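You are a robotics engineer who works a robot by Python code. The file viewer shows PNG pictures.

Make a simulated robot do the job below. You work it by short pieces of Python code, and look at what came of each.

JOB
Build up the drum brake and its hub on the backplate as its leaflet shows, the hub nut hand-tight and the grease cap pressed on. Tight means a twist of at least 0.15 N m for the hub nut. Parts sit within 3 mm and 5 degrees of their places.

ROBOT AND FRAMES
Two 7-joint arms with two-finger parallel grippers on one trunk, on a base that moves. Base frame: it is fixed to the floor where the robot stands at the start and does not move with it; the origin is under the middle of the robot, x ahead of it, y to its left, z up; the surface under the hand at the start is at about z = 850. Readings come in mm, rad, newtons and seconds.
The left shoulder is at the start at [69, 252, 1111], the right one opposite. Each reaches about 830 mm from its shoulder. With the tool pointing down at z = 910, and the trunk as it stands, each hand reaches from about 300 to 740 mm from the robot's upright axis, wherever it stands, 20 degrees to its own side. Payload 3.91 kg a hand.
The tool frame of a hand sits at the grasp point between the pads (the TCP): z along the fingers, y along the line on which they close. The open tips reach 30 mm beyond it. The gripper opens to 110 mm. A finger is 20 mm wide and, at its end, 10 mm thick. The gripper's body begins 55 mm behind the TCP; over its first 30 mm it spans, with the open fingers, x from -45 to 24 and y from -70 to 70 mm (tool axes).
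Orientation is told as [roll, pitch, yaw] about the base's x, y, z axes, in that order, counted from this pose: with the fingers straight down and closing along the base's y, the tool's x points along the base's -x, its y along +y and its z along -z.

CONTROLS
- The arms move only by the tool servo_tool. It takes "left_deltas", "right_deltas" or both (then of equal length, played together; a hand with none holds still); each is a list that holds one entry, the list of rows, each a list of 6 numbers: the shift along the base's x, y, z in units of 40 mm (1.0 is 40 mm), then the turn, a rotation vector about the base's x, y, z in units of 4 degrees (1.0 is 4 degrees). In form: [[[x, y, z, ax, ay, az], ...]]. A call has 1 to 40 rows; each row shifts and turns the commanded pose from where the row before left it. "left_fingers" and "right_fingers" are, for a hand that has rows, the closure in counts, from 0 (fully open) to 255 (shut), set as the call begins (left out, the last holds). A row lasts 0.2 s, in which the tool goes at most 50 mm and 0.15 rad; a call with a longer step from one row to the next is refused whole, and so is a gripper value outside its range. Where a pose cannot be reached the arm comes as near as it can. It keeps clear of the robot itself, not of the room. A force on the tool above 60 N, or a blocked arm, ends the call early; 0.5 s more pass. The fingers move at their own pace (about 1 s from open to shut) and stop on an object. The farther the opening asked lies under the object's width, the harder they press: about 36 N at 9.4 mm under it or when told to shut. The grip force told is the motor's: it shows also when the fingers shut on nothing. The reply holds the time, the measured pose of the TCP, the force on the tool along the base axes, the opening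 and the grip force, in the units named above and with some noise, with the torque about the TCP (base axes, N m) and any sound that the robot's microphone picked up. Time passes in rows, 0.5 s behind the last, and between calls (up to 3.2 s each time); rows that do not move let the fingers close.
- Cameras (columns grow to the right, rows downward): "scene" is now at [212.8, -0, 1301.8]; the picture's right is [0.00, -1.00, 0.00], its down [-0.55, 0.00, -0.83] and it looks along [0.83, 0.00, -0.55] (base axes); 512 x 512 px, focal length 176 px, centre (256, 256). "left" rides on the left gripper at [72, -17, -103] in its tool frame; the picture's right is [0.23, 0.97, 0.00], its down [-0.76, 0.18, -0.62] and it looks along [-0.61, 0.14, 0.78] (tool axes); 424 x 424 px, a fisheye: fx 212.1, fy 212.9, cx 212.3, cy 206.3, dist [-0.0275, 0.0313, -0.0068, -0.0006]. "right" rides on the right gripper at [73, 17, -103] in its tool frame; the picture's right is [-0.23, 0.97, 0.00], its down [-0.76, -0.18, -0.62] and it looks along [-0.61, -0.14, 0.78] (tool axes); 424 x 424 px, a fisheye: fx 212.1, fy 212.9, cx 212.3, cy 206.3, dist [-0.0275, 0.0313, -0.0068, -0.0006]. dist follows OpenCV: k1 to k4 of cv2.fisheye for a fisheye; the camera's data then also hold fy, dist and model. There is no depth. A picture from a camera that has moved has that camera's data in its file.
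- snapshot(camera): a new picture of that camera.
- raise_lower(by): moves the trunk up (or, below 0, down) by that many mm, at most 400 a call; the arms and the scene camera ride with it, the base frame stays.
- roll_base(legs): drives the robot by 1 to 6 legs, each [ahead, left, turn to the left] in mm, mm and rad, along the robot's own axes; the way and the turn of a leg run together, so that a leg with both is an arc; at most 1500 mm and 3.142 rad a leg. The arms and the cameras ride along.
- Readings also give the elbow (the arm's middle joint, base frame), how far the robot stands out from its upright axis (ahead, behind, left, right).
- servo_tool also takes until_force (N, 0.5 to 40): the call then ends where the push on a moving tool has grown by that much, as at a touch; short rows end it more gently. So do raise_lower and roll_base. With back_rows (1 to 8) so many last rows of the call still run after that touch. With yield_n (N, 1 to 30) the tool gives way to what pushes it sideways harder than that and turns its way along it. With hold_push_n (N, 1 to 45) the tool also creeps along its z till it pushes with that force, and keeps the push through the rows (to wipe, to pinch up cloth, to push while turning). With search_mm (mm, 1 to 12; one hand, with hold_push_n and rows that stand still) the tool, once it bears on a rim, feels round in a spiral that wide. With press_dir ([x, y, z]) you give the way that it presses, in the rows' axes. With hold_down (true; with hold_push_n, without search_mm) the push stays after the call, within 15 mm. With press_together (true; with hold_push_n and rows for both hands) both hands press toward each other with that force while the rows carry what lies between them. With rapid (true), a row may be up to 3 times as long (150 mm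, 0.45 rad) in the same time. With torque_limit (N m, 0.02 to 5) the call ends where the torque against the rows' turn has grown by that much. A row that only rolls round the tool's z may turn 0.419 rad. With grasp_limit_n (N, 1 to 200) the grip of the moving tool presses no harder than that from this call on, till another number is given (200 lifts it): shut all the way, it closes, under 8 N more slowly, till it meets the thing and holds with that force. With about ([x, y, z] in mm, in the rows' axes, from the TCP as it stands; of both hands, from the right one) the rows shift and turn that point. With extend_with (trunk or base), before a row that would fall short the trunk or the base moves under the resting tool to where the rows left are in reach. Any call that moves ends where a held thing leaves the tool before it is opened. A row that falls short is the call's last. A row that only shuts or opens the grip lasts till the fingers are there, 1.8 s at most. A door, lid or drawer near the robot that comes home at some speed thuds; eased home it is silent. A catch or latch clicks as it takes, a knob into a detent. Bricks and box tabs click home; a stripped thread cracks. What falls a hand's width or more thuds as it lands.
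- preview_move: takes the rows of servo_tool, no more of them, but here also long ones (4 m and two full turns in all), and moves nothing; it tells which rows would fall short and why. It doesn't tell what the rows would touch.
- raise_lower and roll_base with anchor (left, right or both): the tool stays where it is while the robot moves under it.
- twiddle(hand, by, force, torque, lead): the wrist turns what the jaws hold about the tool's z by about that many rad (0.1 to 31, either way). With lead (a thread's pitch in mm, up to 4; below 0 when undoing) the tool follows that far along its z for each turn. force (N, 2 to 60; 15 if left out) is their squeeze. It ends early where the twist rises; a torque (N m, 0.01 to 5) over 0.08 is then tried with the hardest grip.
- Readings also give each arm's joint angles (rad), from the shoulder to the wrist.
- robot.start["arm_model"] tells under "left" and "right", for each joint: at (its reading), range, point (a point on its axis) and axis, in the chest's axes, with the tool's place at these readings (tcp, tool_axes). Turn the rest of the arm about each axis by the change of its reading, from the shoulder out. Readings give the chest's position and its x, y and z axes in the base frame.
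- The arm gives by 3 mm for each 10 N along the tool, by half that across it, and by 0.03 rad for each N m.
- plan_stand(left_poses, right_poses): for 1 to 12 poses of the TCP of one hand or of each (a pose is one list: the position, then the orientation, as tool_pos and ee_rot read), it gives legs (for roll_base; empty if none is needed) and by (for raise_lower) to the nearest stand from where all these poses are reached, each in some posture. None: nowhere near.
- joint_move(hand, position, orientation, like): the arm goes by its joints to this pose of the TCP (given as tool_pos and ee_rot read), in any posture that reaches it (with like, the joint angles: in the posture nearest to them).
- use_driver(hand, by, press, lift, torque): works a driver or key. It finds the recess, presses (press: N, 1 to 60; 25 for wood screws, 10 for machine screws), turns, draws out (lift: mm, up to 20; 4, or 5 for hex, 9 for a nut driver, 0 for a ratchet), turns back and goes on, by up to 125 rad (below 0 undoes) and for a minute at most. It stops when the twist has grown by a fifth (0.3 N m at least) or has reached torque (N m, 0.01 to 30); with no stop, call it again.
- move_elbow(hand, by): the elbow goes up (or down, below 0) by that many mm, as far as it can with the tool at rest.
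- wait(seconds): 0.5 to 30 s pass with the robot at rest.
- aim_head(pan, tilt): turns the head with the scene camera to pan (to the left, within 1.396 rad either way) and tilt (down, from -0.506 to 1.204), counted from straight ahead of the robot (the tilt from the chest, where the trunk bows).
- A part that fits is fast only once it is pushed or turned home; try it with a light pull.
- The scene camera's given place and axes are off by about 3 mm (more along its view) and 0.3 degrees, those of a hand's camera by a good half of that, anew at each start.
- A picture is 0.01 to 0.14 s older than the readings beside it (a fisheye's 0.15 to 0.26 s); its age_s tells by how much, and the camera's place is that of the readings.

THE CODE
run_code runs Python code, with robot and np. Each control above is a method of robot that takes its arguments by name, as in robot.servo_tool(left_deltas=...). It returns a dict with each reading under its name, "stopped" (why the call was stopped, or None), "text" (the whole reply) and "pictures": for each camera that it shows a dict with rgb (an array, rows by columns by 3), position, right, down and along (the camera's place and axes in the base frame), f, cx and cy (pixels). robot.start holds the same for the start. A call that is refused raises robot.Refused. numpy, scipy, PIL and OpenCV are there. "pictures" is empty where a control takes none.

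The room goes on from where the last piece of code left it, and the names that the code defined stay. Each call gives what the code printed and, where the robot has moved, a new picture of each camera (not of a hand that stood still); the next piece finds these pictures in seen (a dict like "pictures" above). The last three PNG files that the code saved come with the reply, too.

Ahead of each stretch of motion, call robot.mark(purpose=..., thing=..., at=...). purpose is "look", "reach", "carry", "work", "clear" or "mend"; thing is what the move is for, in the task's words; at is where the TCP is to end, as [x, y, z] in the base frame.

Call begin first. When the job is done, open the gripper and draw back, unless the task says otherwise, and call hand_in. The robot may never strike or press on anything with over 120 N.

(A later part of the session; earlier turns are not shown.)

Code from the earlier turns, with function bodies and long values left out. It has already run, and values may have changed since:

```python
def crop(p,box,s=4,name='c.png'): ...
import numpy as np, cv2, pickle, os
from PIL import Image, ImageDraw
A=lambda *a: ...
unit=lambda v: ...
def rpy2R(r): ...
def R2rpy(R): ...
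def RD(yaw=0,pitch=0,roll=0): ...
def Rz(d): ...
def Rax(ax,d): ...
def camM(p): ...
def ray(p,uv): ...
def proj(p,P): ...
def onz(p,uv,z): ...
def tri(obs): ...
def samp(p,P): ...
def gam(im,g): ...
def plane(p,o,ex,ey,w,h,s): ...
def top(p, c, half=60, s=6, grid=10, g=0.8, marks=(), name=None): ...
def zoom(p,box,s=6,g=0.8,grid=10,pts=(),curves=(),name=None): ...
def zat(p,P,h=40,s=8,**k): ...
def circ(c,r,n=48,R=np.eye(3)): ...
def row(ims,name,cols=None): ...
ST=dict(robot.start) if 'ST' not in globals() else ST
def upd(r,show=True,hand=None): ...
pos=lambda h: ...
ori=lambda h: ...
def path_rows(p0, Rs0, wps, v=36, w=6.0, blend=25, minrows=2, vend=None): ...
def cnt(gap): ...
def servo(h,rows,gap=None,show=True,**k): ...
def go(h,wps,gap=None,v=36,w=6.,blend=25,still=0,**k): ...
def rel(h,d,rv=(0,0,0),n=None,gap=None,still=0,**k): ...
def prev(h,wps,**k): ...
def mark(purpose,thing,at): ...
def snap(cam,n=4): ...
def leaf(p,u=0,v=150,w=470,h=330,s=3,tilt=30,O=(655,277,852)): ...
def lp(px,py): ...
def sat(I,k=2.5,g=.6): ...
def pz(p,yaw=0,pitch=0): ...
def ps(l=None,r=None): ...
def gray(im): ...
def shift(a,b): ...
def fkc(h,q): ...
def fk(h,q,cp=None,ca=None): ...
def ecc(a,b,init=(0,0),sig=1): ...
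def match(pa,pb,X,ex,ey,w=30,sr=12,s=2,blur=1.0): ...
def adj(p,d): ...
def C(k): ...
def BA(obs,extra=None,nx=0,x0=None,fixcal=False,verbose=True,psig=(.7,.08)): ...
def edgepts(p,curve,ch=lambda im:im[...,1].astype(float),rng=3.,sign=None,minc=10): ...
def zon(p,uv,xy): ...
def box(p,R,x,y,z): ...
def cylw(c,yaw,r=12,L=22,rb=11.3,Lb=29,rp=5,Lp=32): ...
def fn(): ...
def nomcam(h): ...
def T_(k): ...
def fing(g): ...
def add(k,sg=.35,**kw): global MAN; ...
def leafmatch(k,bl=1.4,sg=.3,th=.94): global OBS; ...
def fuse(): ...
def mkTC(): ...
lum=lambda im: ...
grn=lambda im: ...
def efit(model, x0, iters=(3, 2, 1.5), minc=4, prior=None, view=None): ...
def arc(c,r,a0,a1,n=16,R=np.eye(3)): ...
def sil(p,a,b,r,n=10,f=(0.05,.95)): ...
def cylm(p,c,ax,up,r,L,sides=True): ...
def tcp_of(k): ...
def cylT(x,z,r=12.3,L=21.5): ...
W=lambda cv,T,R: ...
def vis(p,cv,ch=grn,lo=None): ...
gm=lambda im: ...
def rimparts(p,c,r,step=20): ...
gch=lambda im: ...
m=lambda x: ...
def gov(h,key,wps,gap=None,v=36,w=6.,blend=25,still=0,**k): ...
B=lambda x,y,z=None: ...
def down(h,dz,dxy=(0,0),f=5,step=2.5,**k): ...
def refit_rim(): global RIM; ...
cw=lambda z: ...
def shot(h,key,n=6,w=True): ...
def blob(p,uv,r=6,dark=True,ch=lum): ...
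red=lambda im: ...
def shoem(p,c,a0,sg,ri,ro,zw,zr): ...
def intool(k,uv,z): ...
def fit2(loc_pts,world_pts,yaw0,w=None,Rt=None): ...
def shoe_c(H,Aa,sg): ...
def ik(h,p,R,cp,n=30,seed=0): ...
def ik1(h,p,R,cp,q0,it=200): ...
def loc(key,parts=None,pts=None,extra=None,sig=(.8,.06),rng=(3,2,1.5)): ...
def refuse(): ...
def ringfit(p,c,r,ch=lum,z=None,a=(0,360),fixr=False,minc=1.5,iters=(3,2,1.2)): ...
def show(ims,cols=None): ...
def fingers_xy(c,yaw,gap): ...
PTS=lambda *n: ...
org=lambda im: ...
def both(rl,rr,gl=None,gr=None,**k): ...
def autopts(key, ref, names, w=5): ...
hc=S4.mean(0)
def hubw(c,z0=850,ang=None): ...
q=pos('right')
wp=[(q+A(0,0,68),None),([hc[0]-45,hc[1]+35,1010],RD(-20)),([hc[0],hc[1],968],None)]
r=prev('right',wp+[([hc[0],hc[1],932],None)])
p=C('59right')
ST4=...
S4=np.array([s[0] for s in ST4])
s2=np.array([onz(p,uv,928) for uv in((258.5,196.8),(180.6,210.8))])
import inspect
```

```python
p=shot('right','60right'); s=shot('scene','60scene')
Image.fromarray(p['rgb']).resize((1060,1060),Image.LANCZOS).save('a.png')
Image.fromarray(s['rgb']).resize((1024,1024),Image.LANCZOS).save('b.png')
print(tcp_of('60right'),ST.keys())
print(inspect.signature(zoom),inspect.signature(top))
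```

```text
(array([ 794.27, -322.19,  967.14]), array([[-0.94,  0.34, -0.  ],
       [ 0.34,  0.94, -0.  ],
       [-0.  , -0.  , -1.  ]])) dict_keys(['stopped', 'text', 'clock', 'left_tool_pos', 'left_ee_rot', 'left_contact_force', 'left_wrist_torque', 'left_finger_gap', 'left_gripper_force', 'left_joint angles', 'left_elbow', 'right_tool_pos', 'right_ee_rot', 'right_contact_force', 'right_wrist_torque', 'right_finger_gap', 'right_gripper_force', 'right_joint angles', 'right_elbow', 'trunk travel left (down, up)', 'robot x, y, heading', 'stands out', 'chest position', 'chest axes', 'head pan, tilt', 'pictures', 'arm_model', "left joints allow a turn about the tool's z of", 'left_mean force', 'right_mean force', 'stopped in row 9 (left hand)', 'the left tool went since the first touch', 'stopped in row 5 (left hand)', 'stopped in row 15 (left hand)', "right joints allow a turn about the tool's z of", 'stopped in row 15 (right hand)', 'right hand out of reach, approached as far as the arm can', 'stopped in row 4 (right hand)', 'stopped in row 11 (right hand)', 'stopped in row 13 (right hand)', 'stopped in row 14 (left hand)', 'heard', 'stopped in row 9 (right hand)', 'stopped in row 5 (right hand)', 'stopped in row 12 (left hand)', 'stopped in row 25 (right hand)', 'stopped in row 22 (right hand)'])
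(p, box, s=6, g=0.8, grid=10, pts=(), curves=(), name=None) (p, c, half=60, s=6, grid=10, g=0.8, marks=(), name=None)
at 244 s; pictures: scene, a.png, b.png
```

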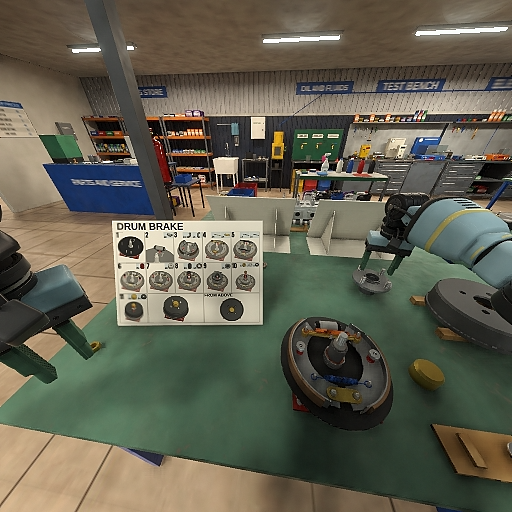

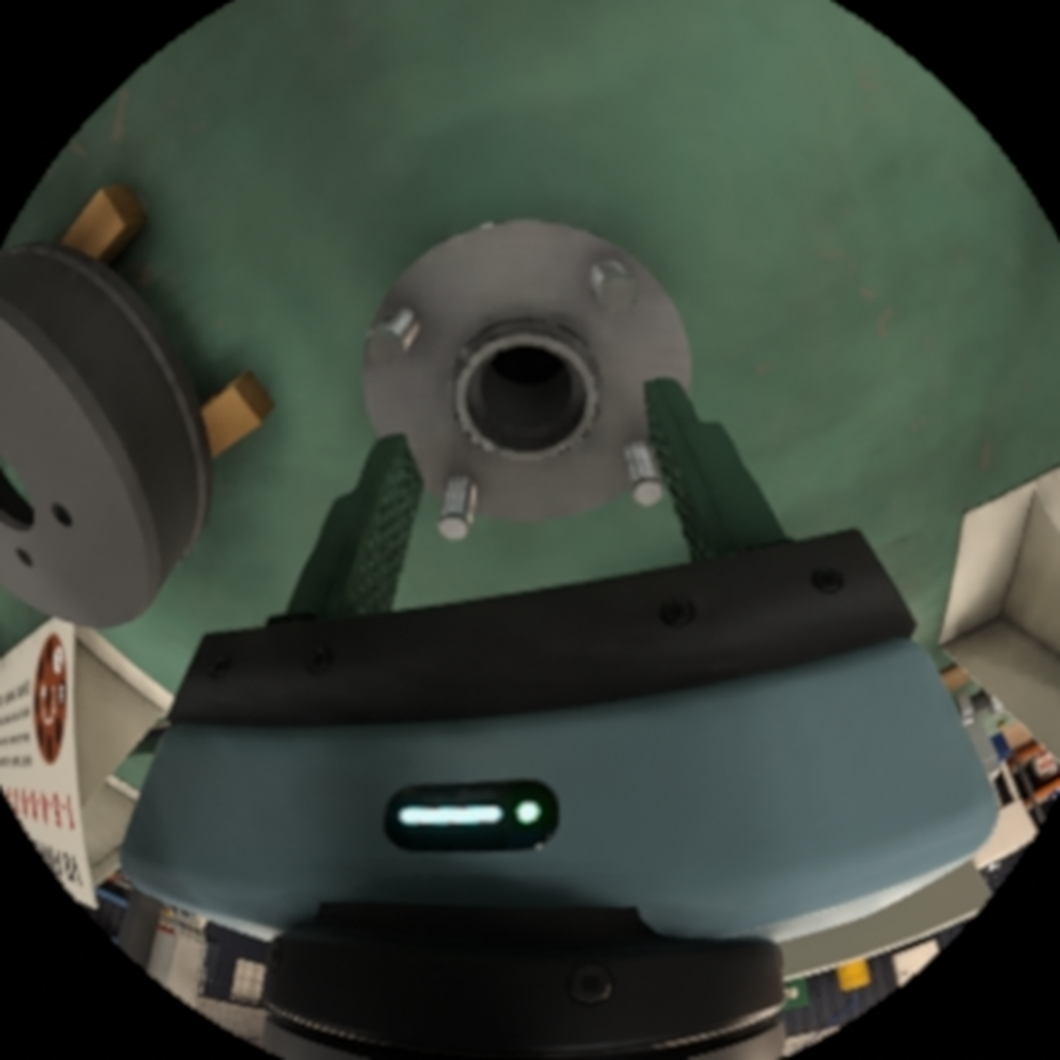

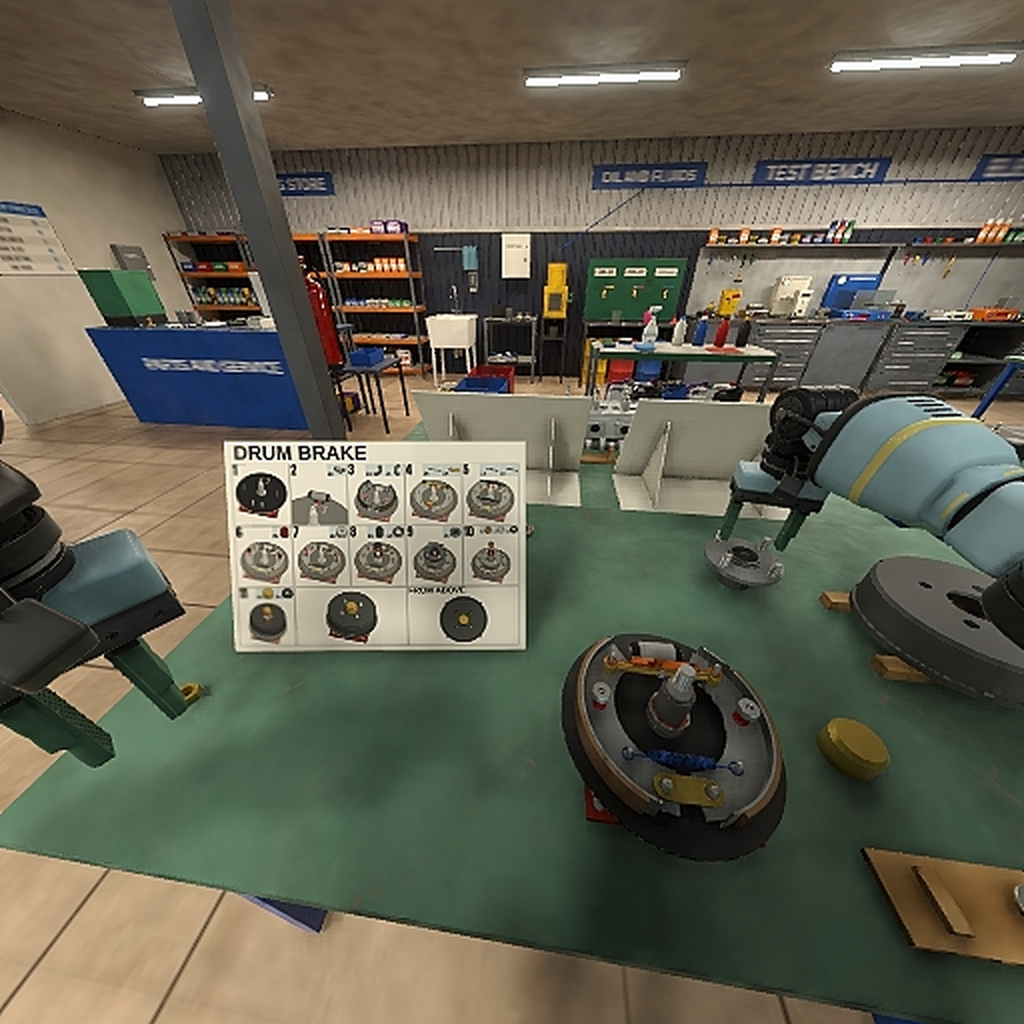

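```python
p=C('60right')
im=zoom(p,(135,75,290,225),s=8)
show([im])
t=T_('60right')
print(hc,hubw if 'hubw' in globals() else None)
```

```text
[ 793.83 -321.8   928.11] <function hubw at 0x7f5cd5700cc0>
at 244 s; pictures: v085.png
```

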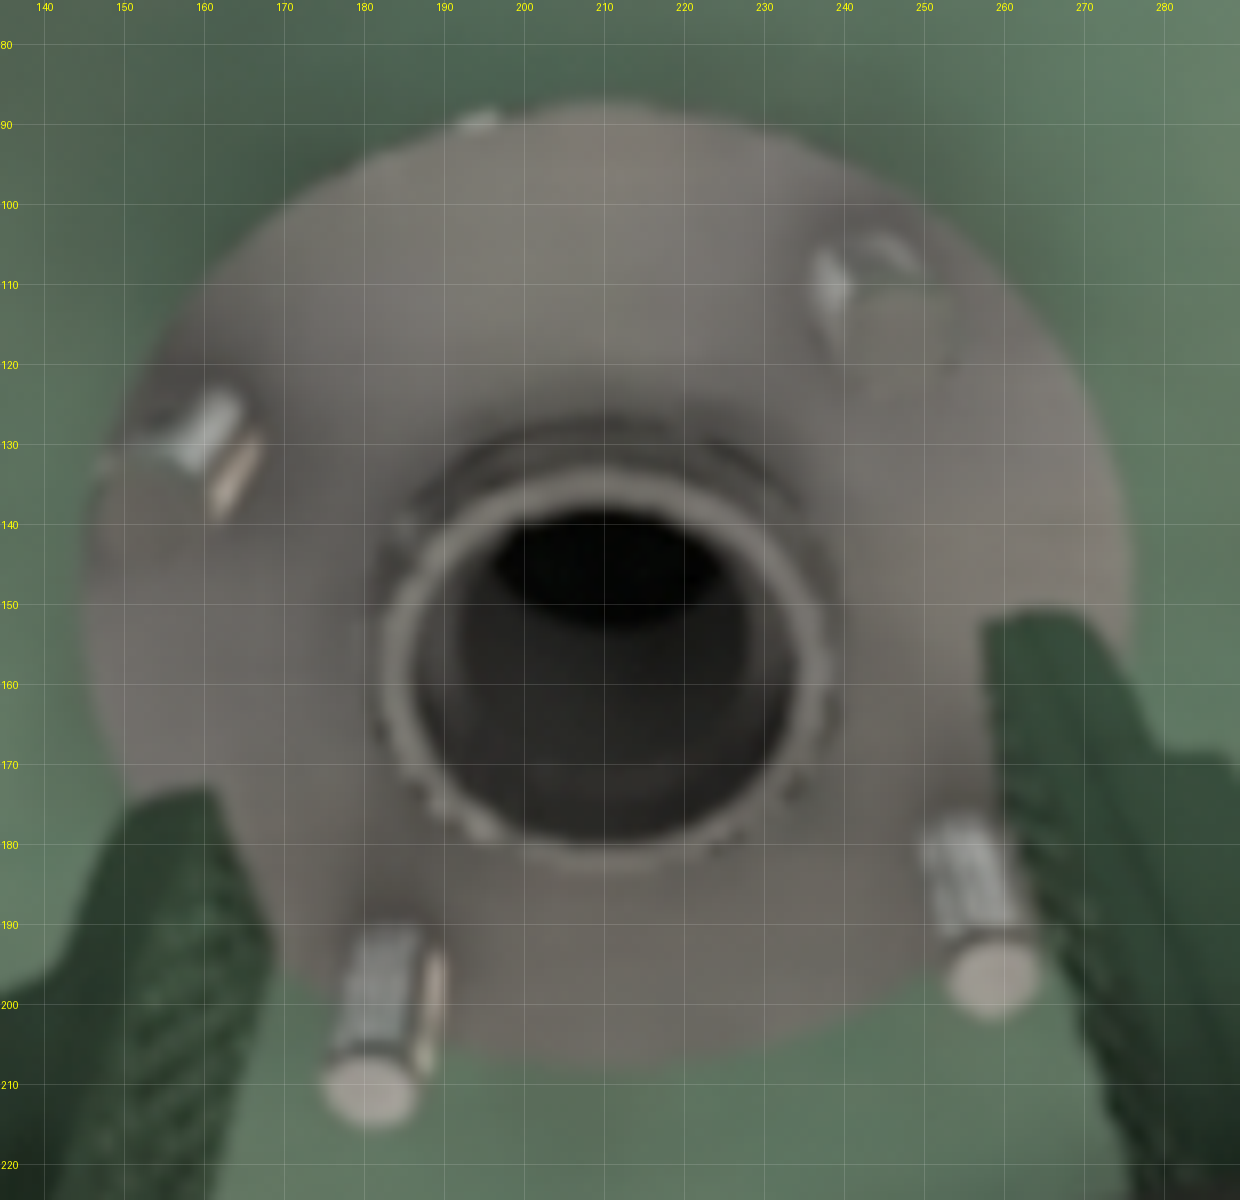

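```python
p=C('60right'); T,R=tcp_of('60right')
def mod(x):
    cx,cy,zf,rf,zs,ri=x
    return [(p,arc([cx,cy,zf],rf,100,230,30),gm,0),(p,arc([cx,cy,zf],rf,-50,10,14),gm,0),(p,arc([cx,cy,zs],ri,0,360,40),lum,0)]
x=efit(mod,[795,-323,902.5,60,914,20.3],minc=1.0,prior=[5,5,.7,2,3,1])
cv=[m[1] for m in mod(x)]
S=[A(x[0],x[1],927.5)+50*A(np.cos(np.radians(25+90*k)),np.sin(np.radians(25+90*k)),0) for k in range(4)]
cv+=[arc(s,6,0,360,20) for s in S]
cv+=[arc([x[0],x[1],x[4]],24,0,360,40),arc([x[0],x[1],908],27.5,0,360,40),arc([x[0],x[1],x[2]],27.5,0,360,40)]
show([zoom(p,(135,75,290,225),s=8,curves=cv)])
print(T,x[:2]-T[:2])
```

```text
fit [ 795.34 -323.46  902.57   59.58  912.16   20.31] rms 0.32 n [30, 14, 40]
[ 794.27 -322.19  967.14] [ 1.08 -1.28]
at 244 s; pictures: v086.png
```

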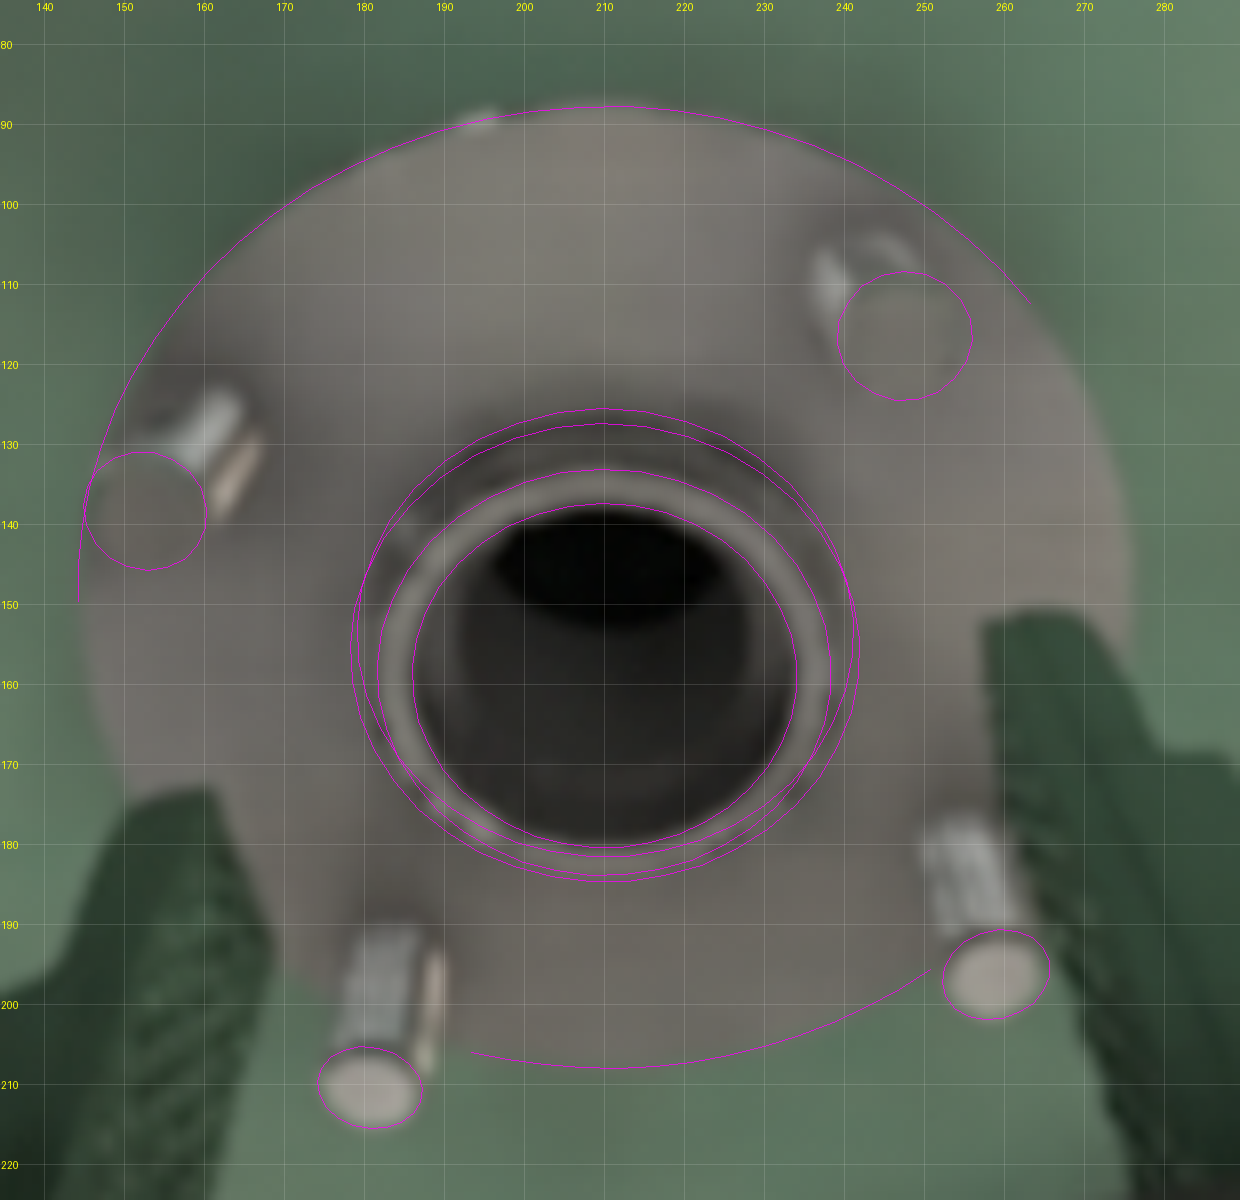

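```python
mark('reach','hub',[795.3,-323.5,933])
T,R=tcp_of('60right')
rows=path_rows(T,R,[(A(795.3,-323.5,940),RD(-20))],30,6,25)
print(np.round(rows,2))
r=servo('right',rows)
r=down('right',9,f=3,step=2.0)
```

```text
[[ 0.01 -0.01 -0.16  0.01 -0.   -0.02]
 [ 0.01 -0.02 -0.36  0.02 -0.   -0.04]
 [ 0.01 -0.01 -0.16  0.01 -0.   -0.02]]
right pos [ 794.1 -321.3  940.3] rpy [ -0.11   0.06 -20.17] F [ 0.2 -0.3  0.3] T [-0.01  0.   -0.01] gap 70.2 gf 0.0
   t=244.7 stopped: None ["right joints allow a turn about the tool's z of: [5.585, -0.175]"]
right pos [ 796.6 -321.8  931.7] rpy [ -0.11   0.06 -20.17] F [0.6 0.1 0. ] T [ 0.   -0.01 -0.01] gap 70.2 gf 0.1
   t=246.1 stopped: None ["right joints allow a turn about the tool's z of: [5.585, -0.175]"]
at 246 s; pictures: scene, right
```

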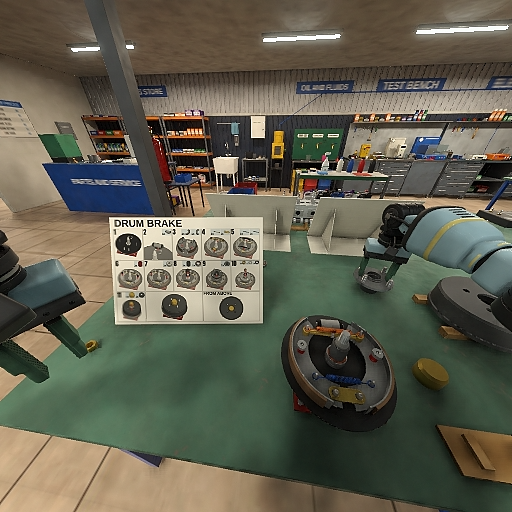

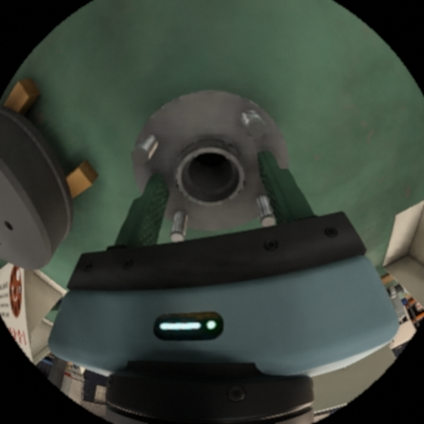

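```python
p=shot('right','61right'); print(tcp_of('61right')[0])
show([zoom(p,(120,75,300,250),s=8)])
```

```text
[ 795.74 -323.23  932.04]
at 247 s; pictures: scene, v087.png
```

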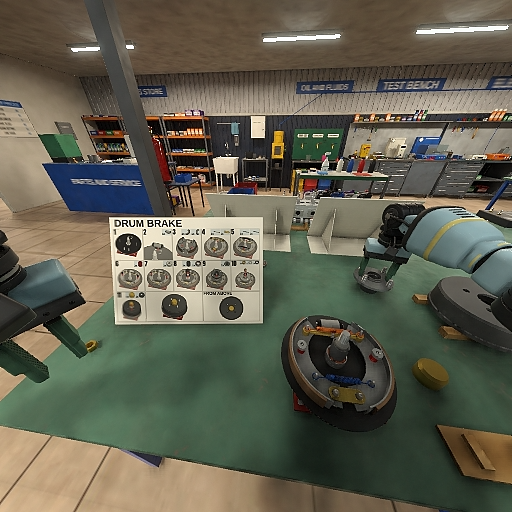

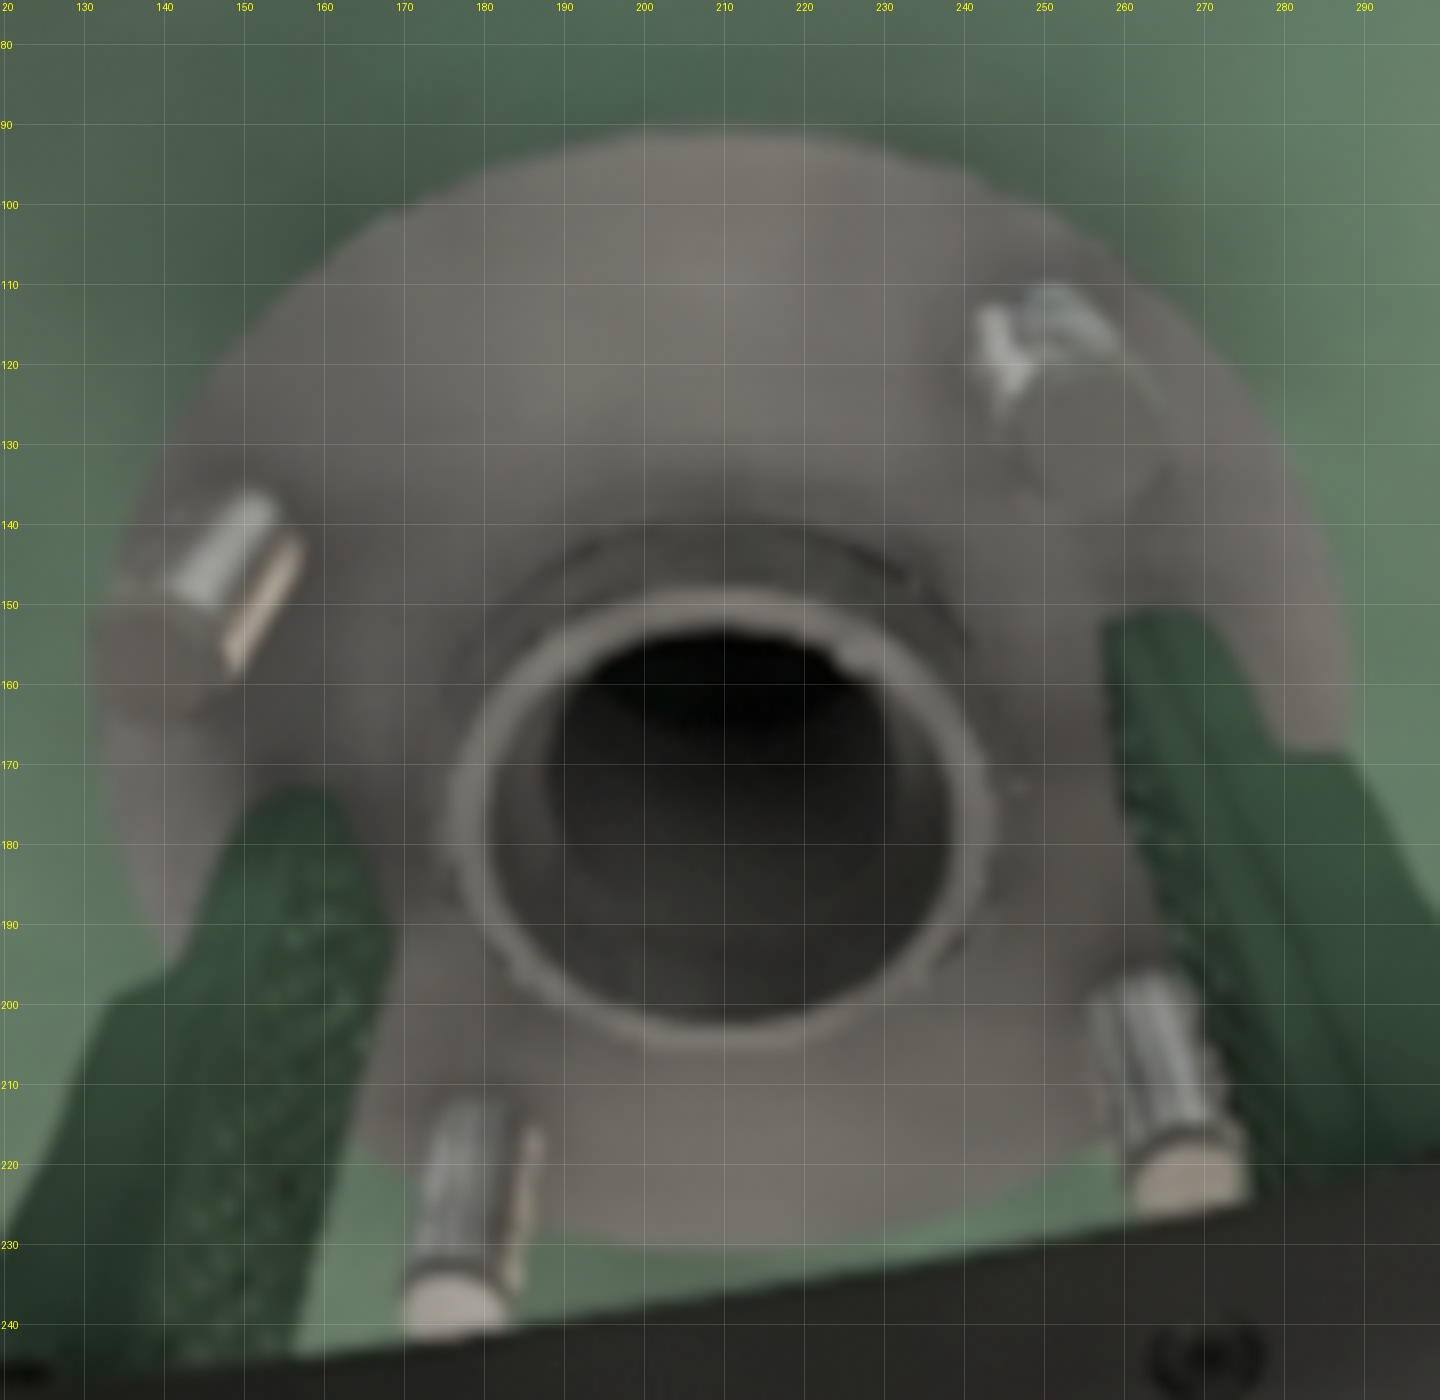

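```python
p0=C('60right'); p1=C('61right')
def mod(x):
    cx,cy,zf,rf,zs,ri,dx,dy=x
    o=[]
    for q,d in ((p0,A(0,0,0)),(p1,A(dx,dy,0))):
        o+=[(q,arc(A(cx,cy,zf)+d,rf,85,130,12),gm,0),(q,arc(A(cx,cy,zf)+d,rf,195,235,12),gm,0),(q,arc(A(cx,cy,zf)+d,rf,-45,5,14),gm,0),(q,arc(A(cx,cy,zs)+d,ri,0,360,40),lum,0)]
    return o
x=efit(mod,[795.3,-323.5,902.5,60,912.5,20.3,0,0],minc=1.0,prior=[5,5,5,5,5,2,2,2])
cv=[m[1] for m in mod(x)[4:]]
c=A(x[0]+x[6],x[1]+x[7],0)
cv+=[arc(c+[0,0,x[4]],23.5,0,360,40),arc(c+[0,0,x[2]],27.5,0,360,40),arc(c+[0,0,x[2]],23.5,0,360,40)]
show([zoom(p1,(120,75,300,250),s=8,curves=cv)])
print(tcp_of('60right')[0],tcp_of('61right')[0])
```

```text
fit [ 795.11 -323.25  903.47   59.15  912.73   20.28   -0.21    0.04] rms 0.29 n [12, 12, 14, 40, 12, 12, 14, 40]
[ 794.27 -322.19  967.14] [ 795.74 -323.23  932.04]
at 247 s; pictures: v088.png
```

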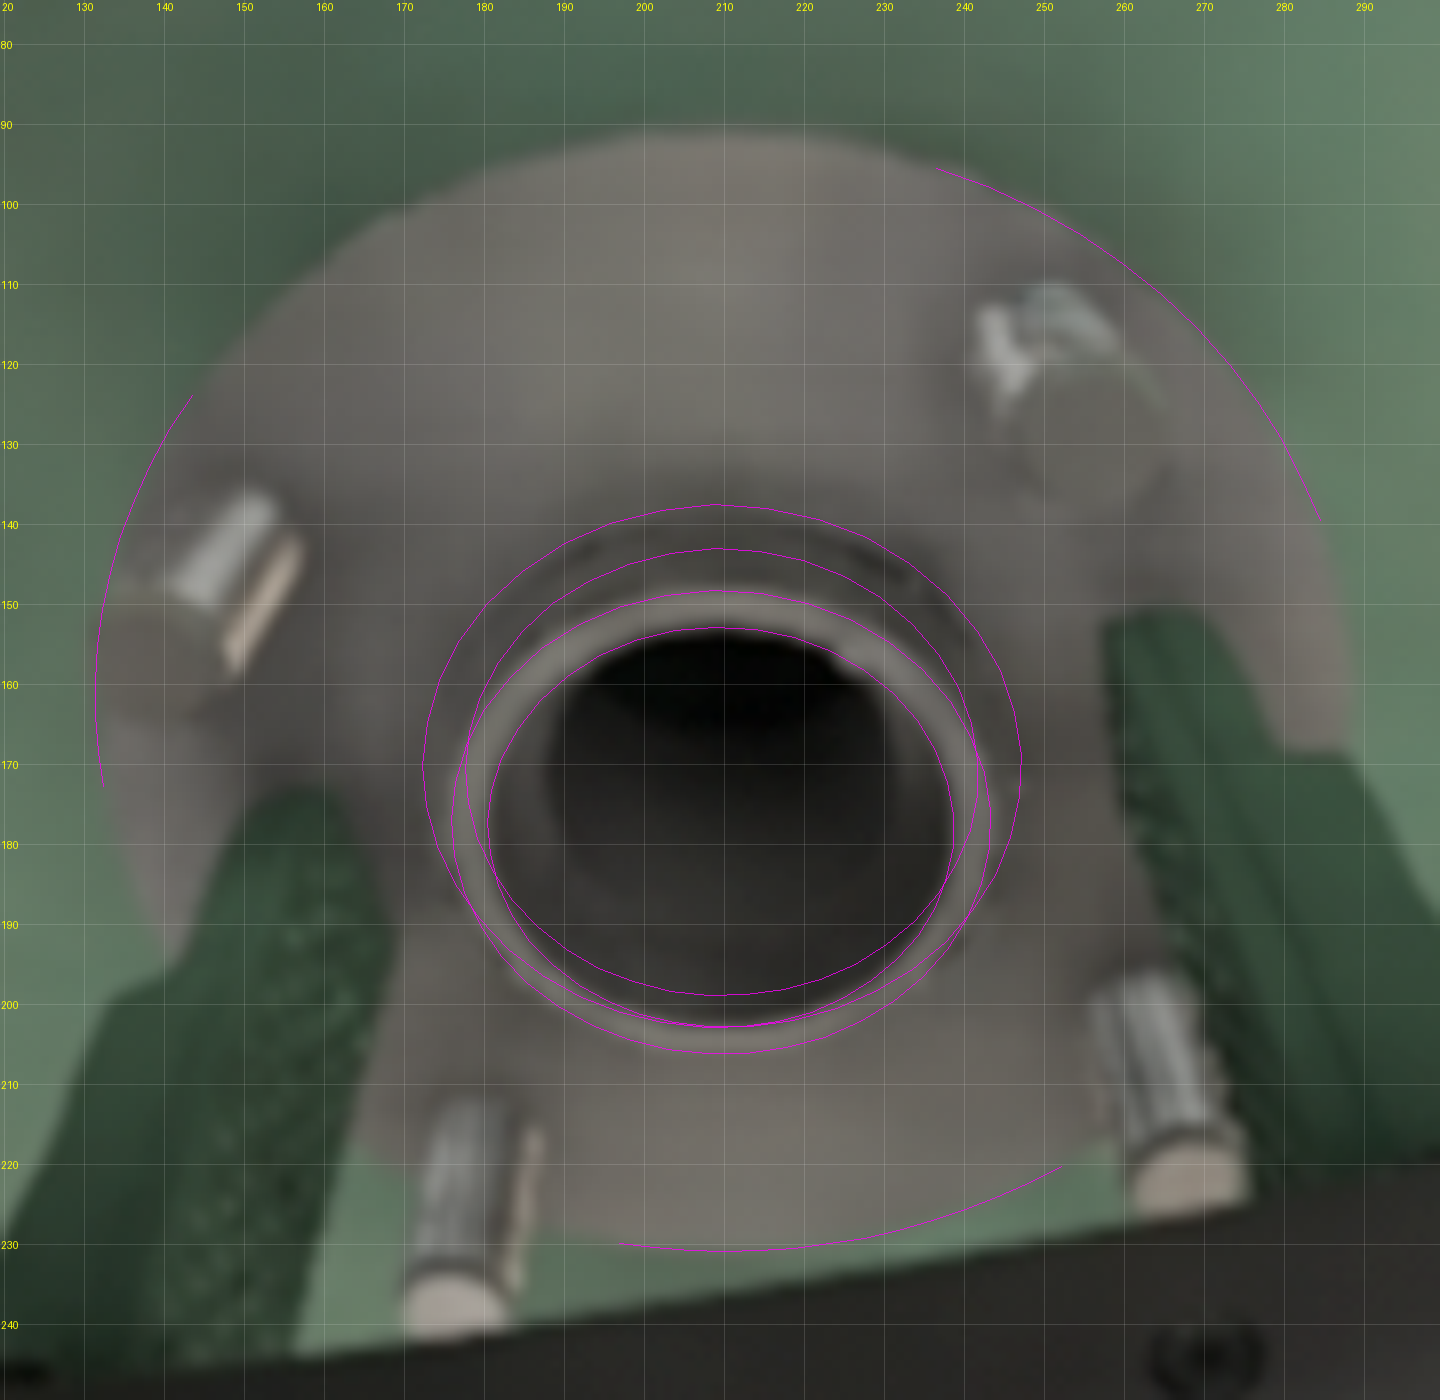

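```python
r=down('right',6,dxy=(-0.4,0),f=3,step=1.5)
print(r['text'][:600])
```

```text
right pos [ 796.3 -321.8  931.6] rpy [ -0.06   0.06 -20.17] F [0.4 0.2 0.2] T [ 0.01  0.01 -0.02] gap 70.2 gf 0.0
   t=247.7 stopped: stopped in row 3 (right hand): the force on the tool changed by as much as was asked; the commanded pose now lies on the row's line, as far along as the tool got ["right joints allow a turn about the tool's z of: [5.585, -0.349]", "stopped in row 3 (right hand): the force on the tool changed by as much as was asked; the commanded pose now lies on the row's line, as far along as the tool got"]
clock: 247.7
left_tool_pos: [452.5, 335.1, 1077.2]
left_ee_rot: [0.0, 0.002, 0.872]
left_contact_force: [-0.3, -0.1, -0.1]
left_wrist_torque: [-0.01, 0.02, 0.0]
left_finger_gap: 27.5
left_gripper_force: 0.0
left_joint angles: [2.292, 1.073, -1.192, 2.342, -1.084, 1.887, -0.901]
left_elbow: [370.4, 611.4, 1160.6]
right_tool_pos: [796.3, -321.8, 931.6]
right_ee_rot: [-0.001, 0.001, -0.352]
right_contact_force: [0.4, 0.2, 0.2]
right_wrist_torque: [0.01, 0.01, -0.02]
right_finger_gap: 70.2
right_gripper_force: 0.0
right_joint angles: [2.086, 0.583, -1.517, 0.703, -1.613, 1.611, -2.67]
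right_elbow:
at 248 s; pictures: scene
```

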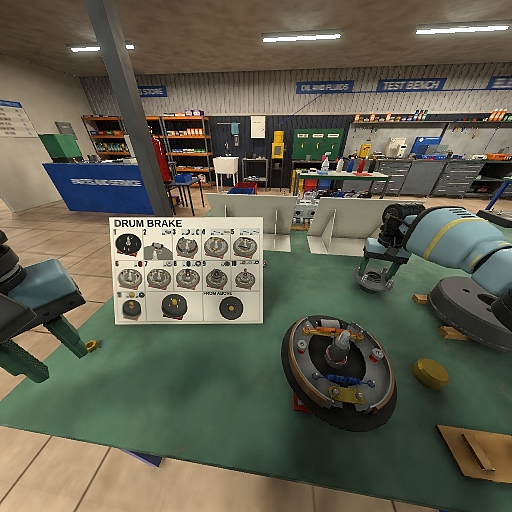

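```python
r=rel('right',(0,0,0.3),n=1,gap=0,grasp_limit_n=200)
p=shot('right','62right'); print(ST['right_finger_gap'],ST['right_gripper_force'],ST['right_contact_force'])
show([zoom(p,(120,75,300,250),s=6)])
```

```text
right pos [ 796.1 -322.2  931.7] rpy [ -0.11   0.06 -20.17] F [-0.1  0.4 -0.4] T [ 0.03  0.   -0.05] gap 54.1 gf 35.8
   t=248.8 stopped: None ["right joints allow a turn about the tool's z of: [5.585, -0.349]"]
54.1 35.9 [0.4, -0.5, -0.3]
at 249 s; pictures: scene, right, v089.png
```

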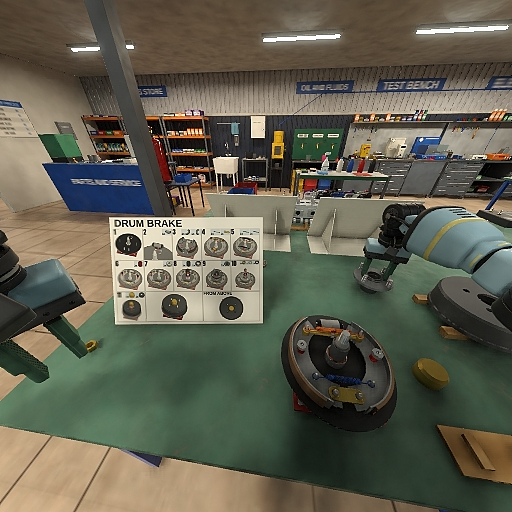

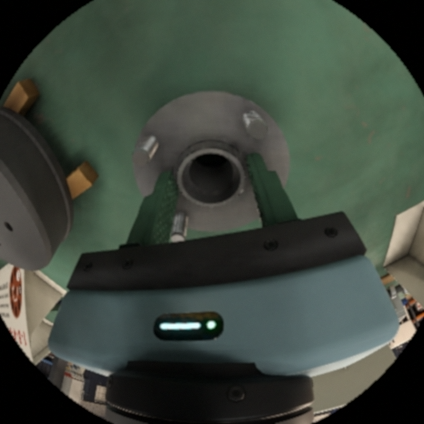

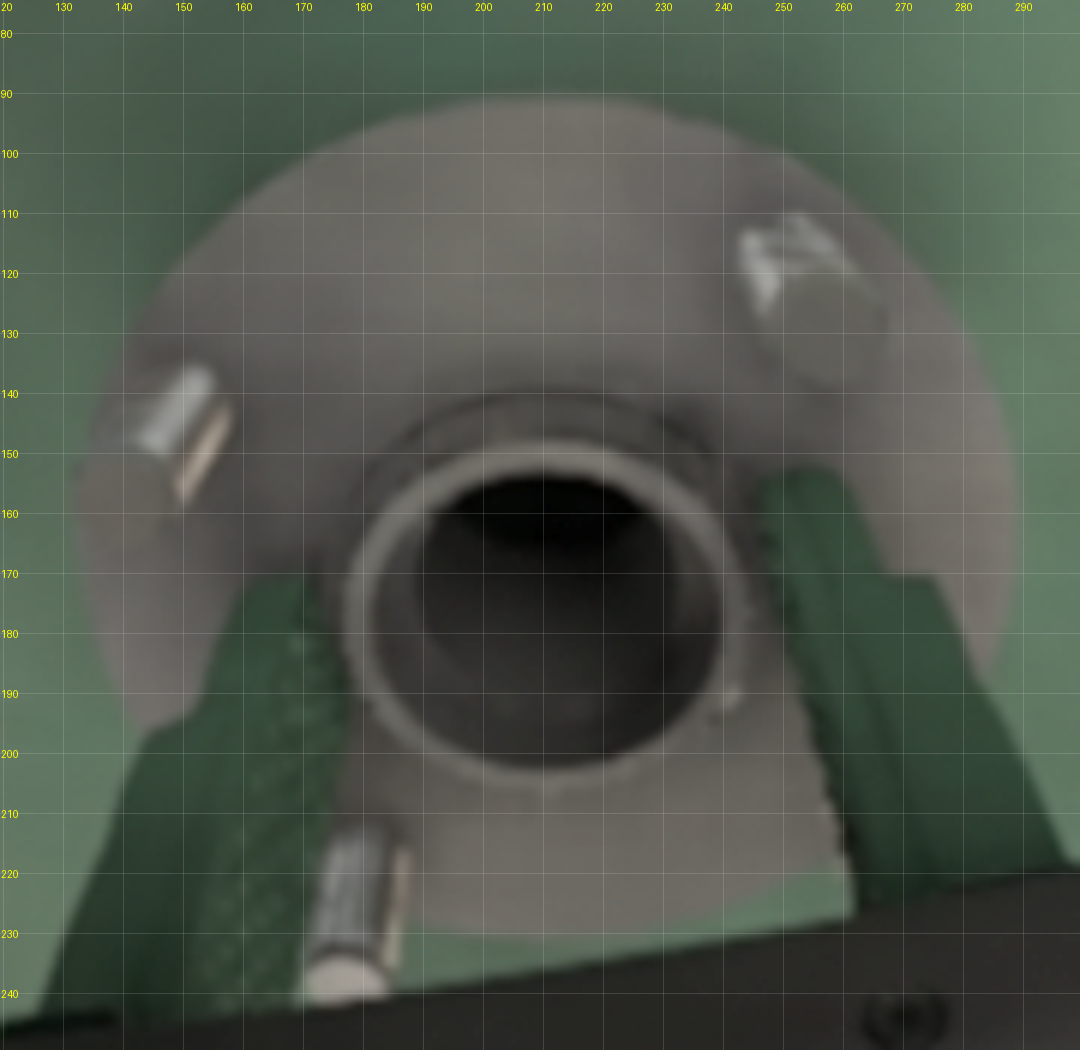

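```python
mark('carry','hub',[527.6,-90.3,989])
r=servo('right',[[0,0,3/40,0,0,0],[-1/40,1/40,7/40,0,0,0],[-3/40,2/40,8/40,0,0,0],[-2/40,2/40,4/40,0,0,0]])
p=shot('right','63right'); print(ST['right_finger_gap'],ST['right_gripper_force'],ST['right_mean force'],ST['right_wrist_torque'],pos('right'))
show([zoom(C('62right'),(120,75,300,250),s=5),zoom(p,(120,75,300,250),s=5)])
```

```text
right pos [ 790.5 -318.3  954.3] rpy [ -0.11   0.06 -20.17] F [ -0.6   0.1 -11.6] T [0.03 0.03 0.03] gap 54.1 gf 36.2
   t=251.2 stopped: None ["right joints allow a turn about the tool's z of: [5.585, -0.349]"]
54.1 35.8 [-0.09, 0.02, -11.78] [0.02, 0.04, 0.0] [ 790.4 -318.5  954.6]
at 252 s; pictures: scene, right, v090.png
```

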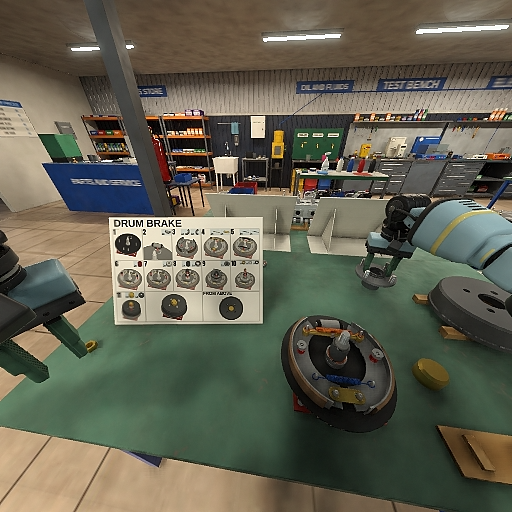

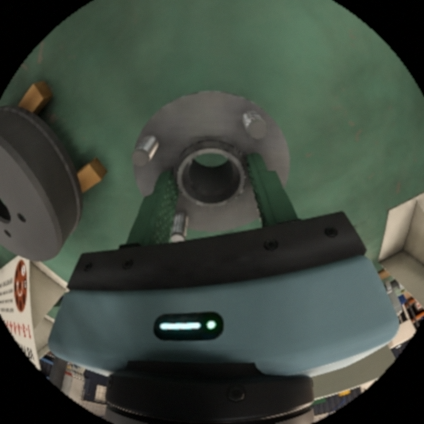

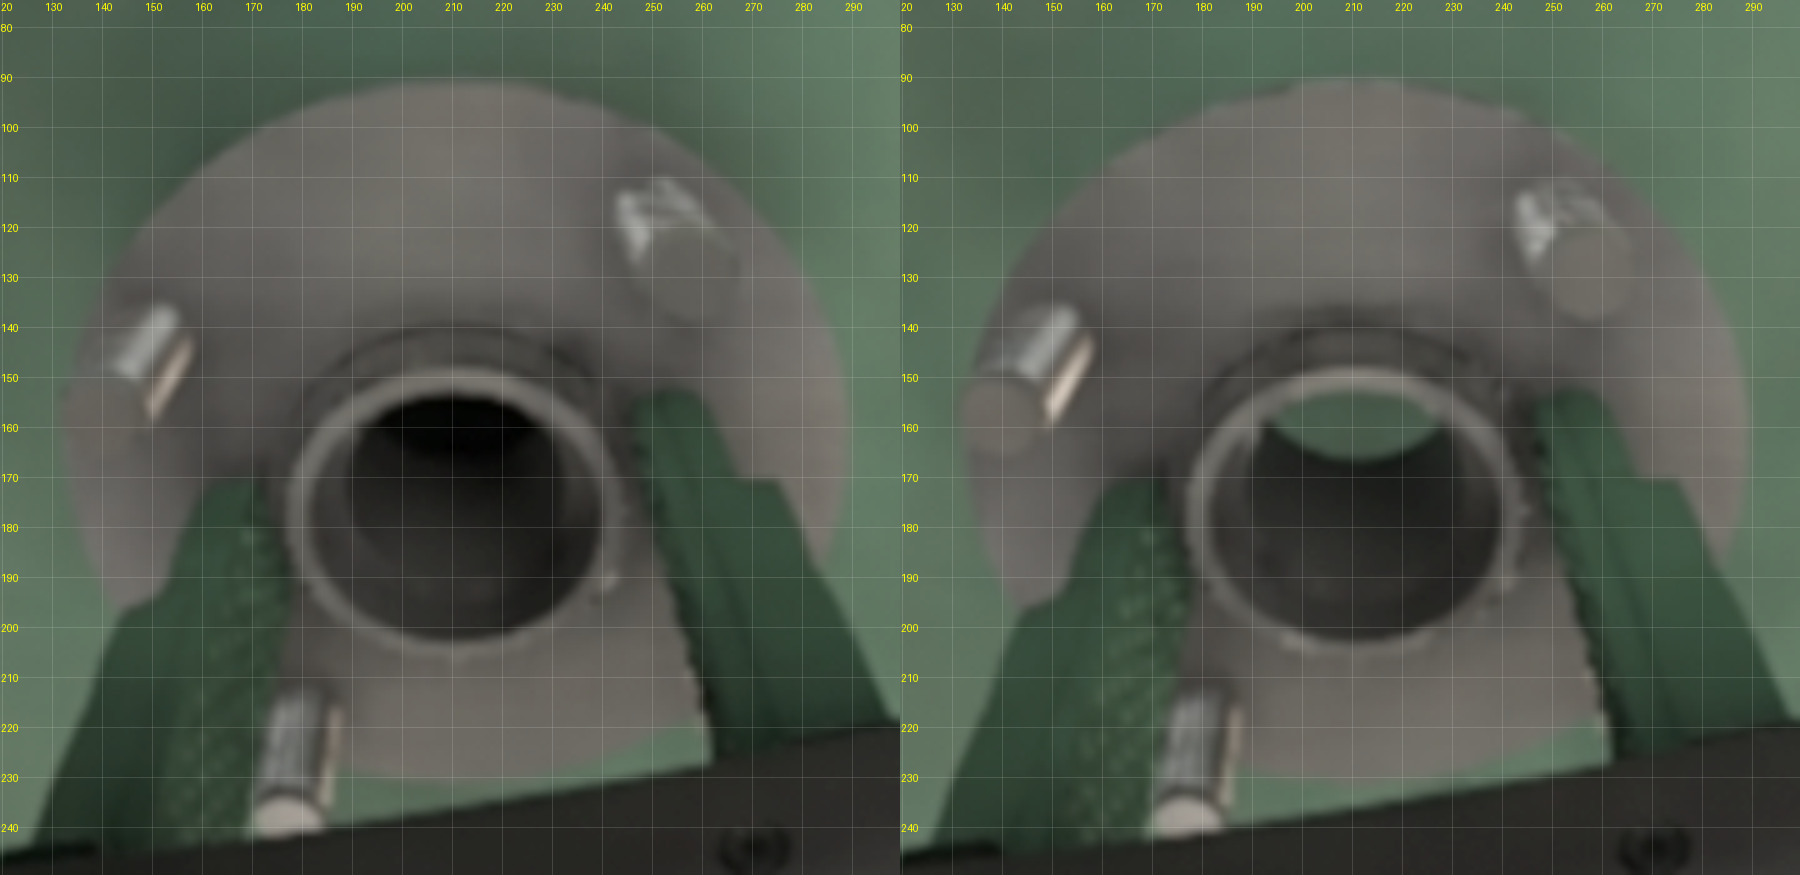

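```python
wps=[(A(700,-240,1055),RD(-15)),(A(610,-162,1088),RD(-10)),(A(527.6,-90.3,1086),RD(-7))]
pv=prev('right',wps)
print(pv if isinstance(pv,str) else pv['text'][:300] if pv else None)
```

```text
every row is in reach
every row is in reach
at 252 s; pictures: scene
```

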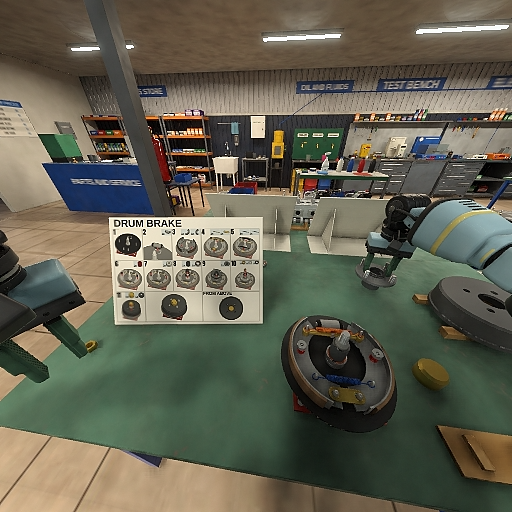

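```python
r=go('right',wps,v=27,blend=50)
p=shot('right','64right'); s=shot('scene','64scene'); print(ST['right_mean force'],tcp_of('64right')[0])
show([zoom(p,(100,20,320,250),s=4),zat(s,A(527.6,-90.3,985),h=60,s=8)])
```

```text
right pos [ 525.4  -90.2 1086.3] rpy [ 0.    0.11 -7.28] F [  0.2   0.6 -12.6] T [ 0.    0.   -0.01] gap 54.1 gf 35.7
   t=255.5 stopped: None ["right joints allow a turn about the tool's z of: [4.887, -1.396]"]
[0.35, -0.25, -11.79] [ 525.76  -90.94 1085.84]
at 256 s; pictures: scene, right, v091.png
```

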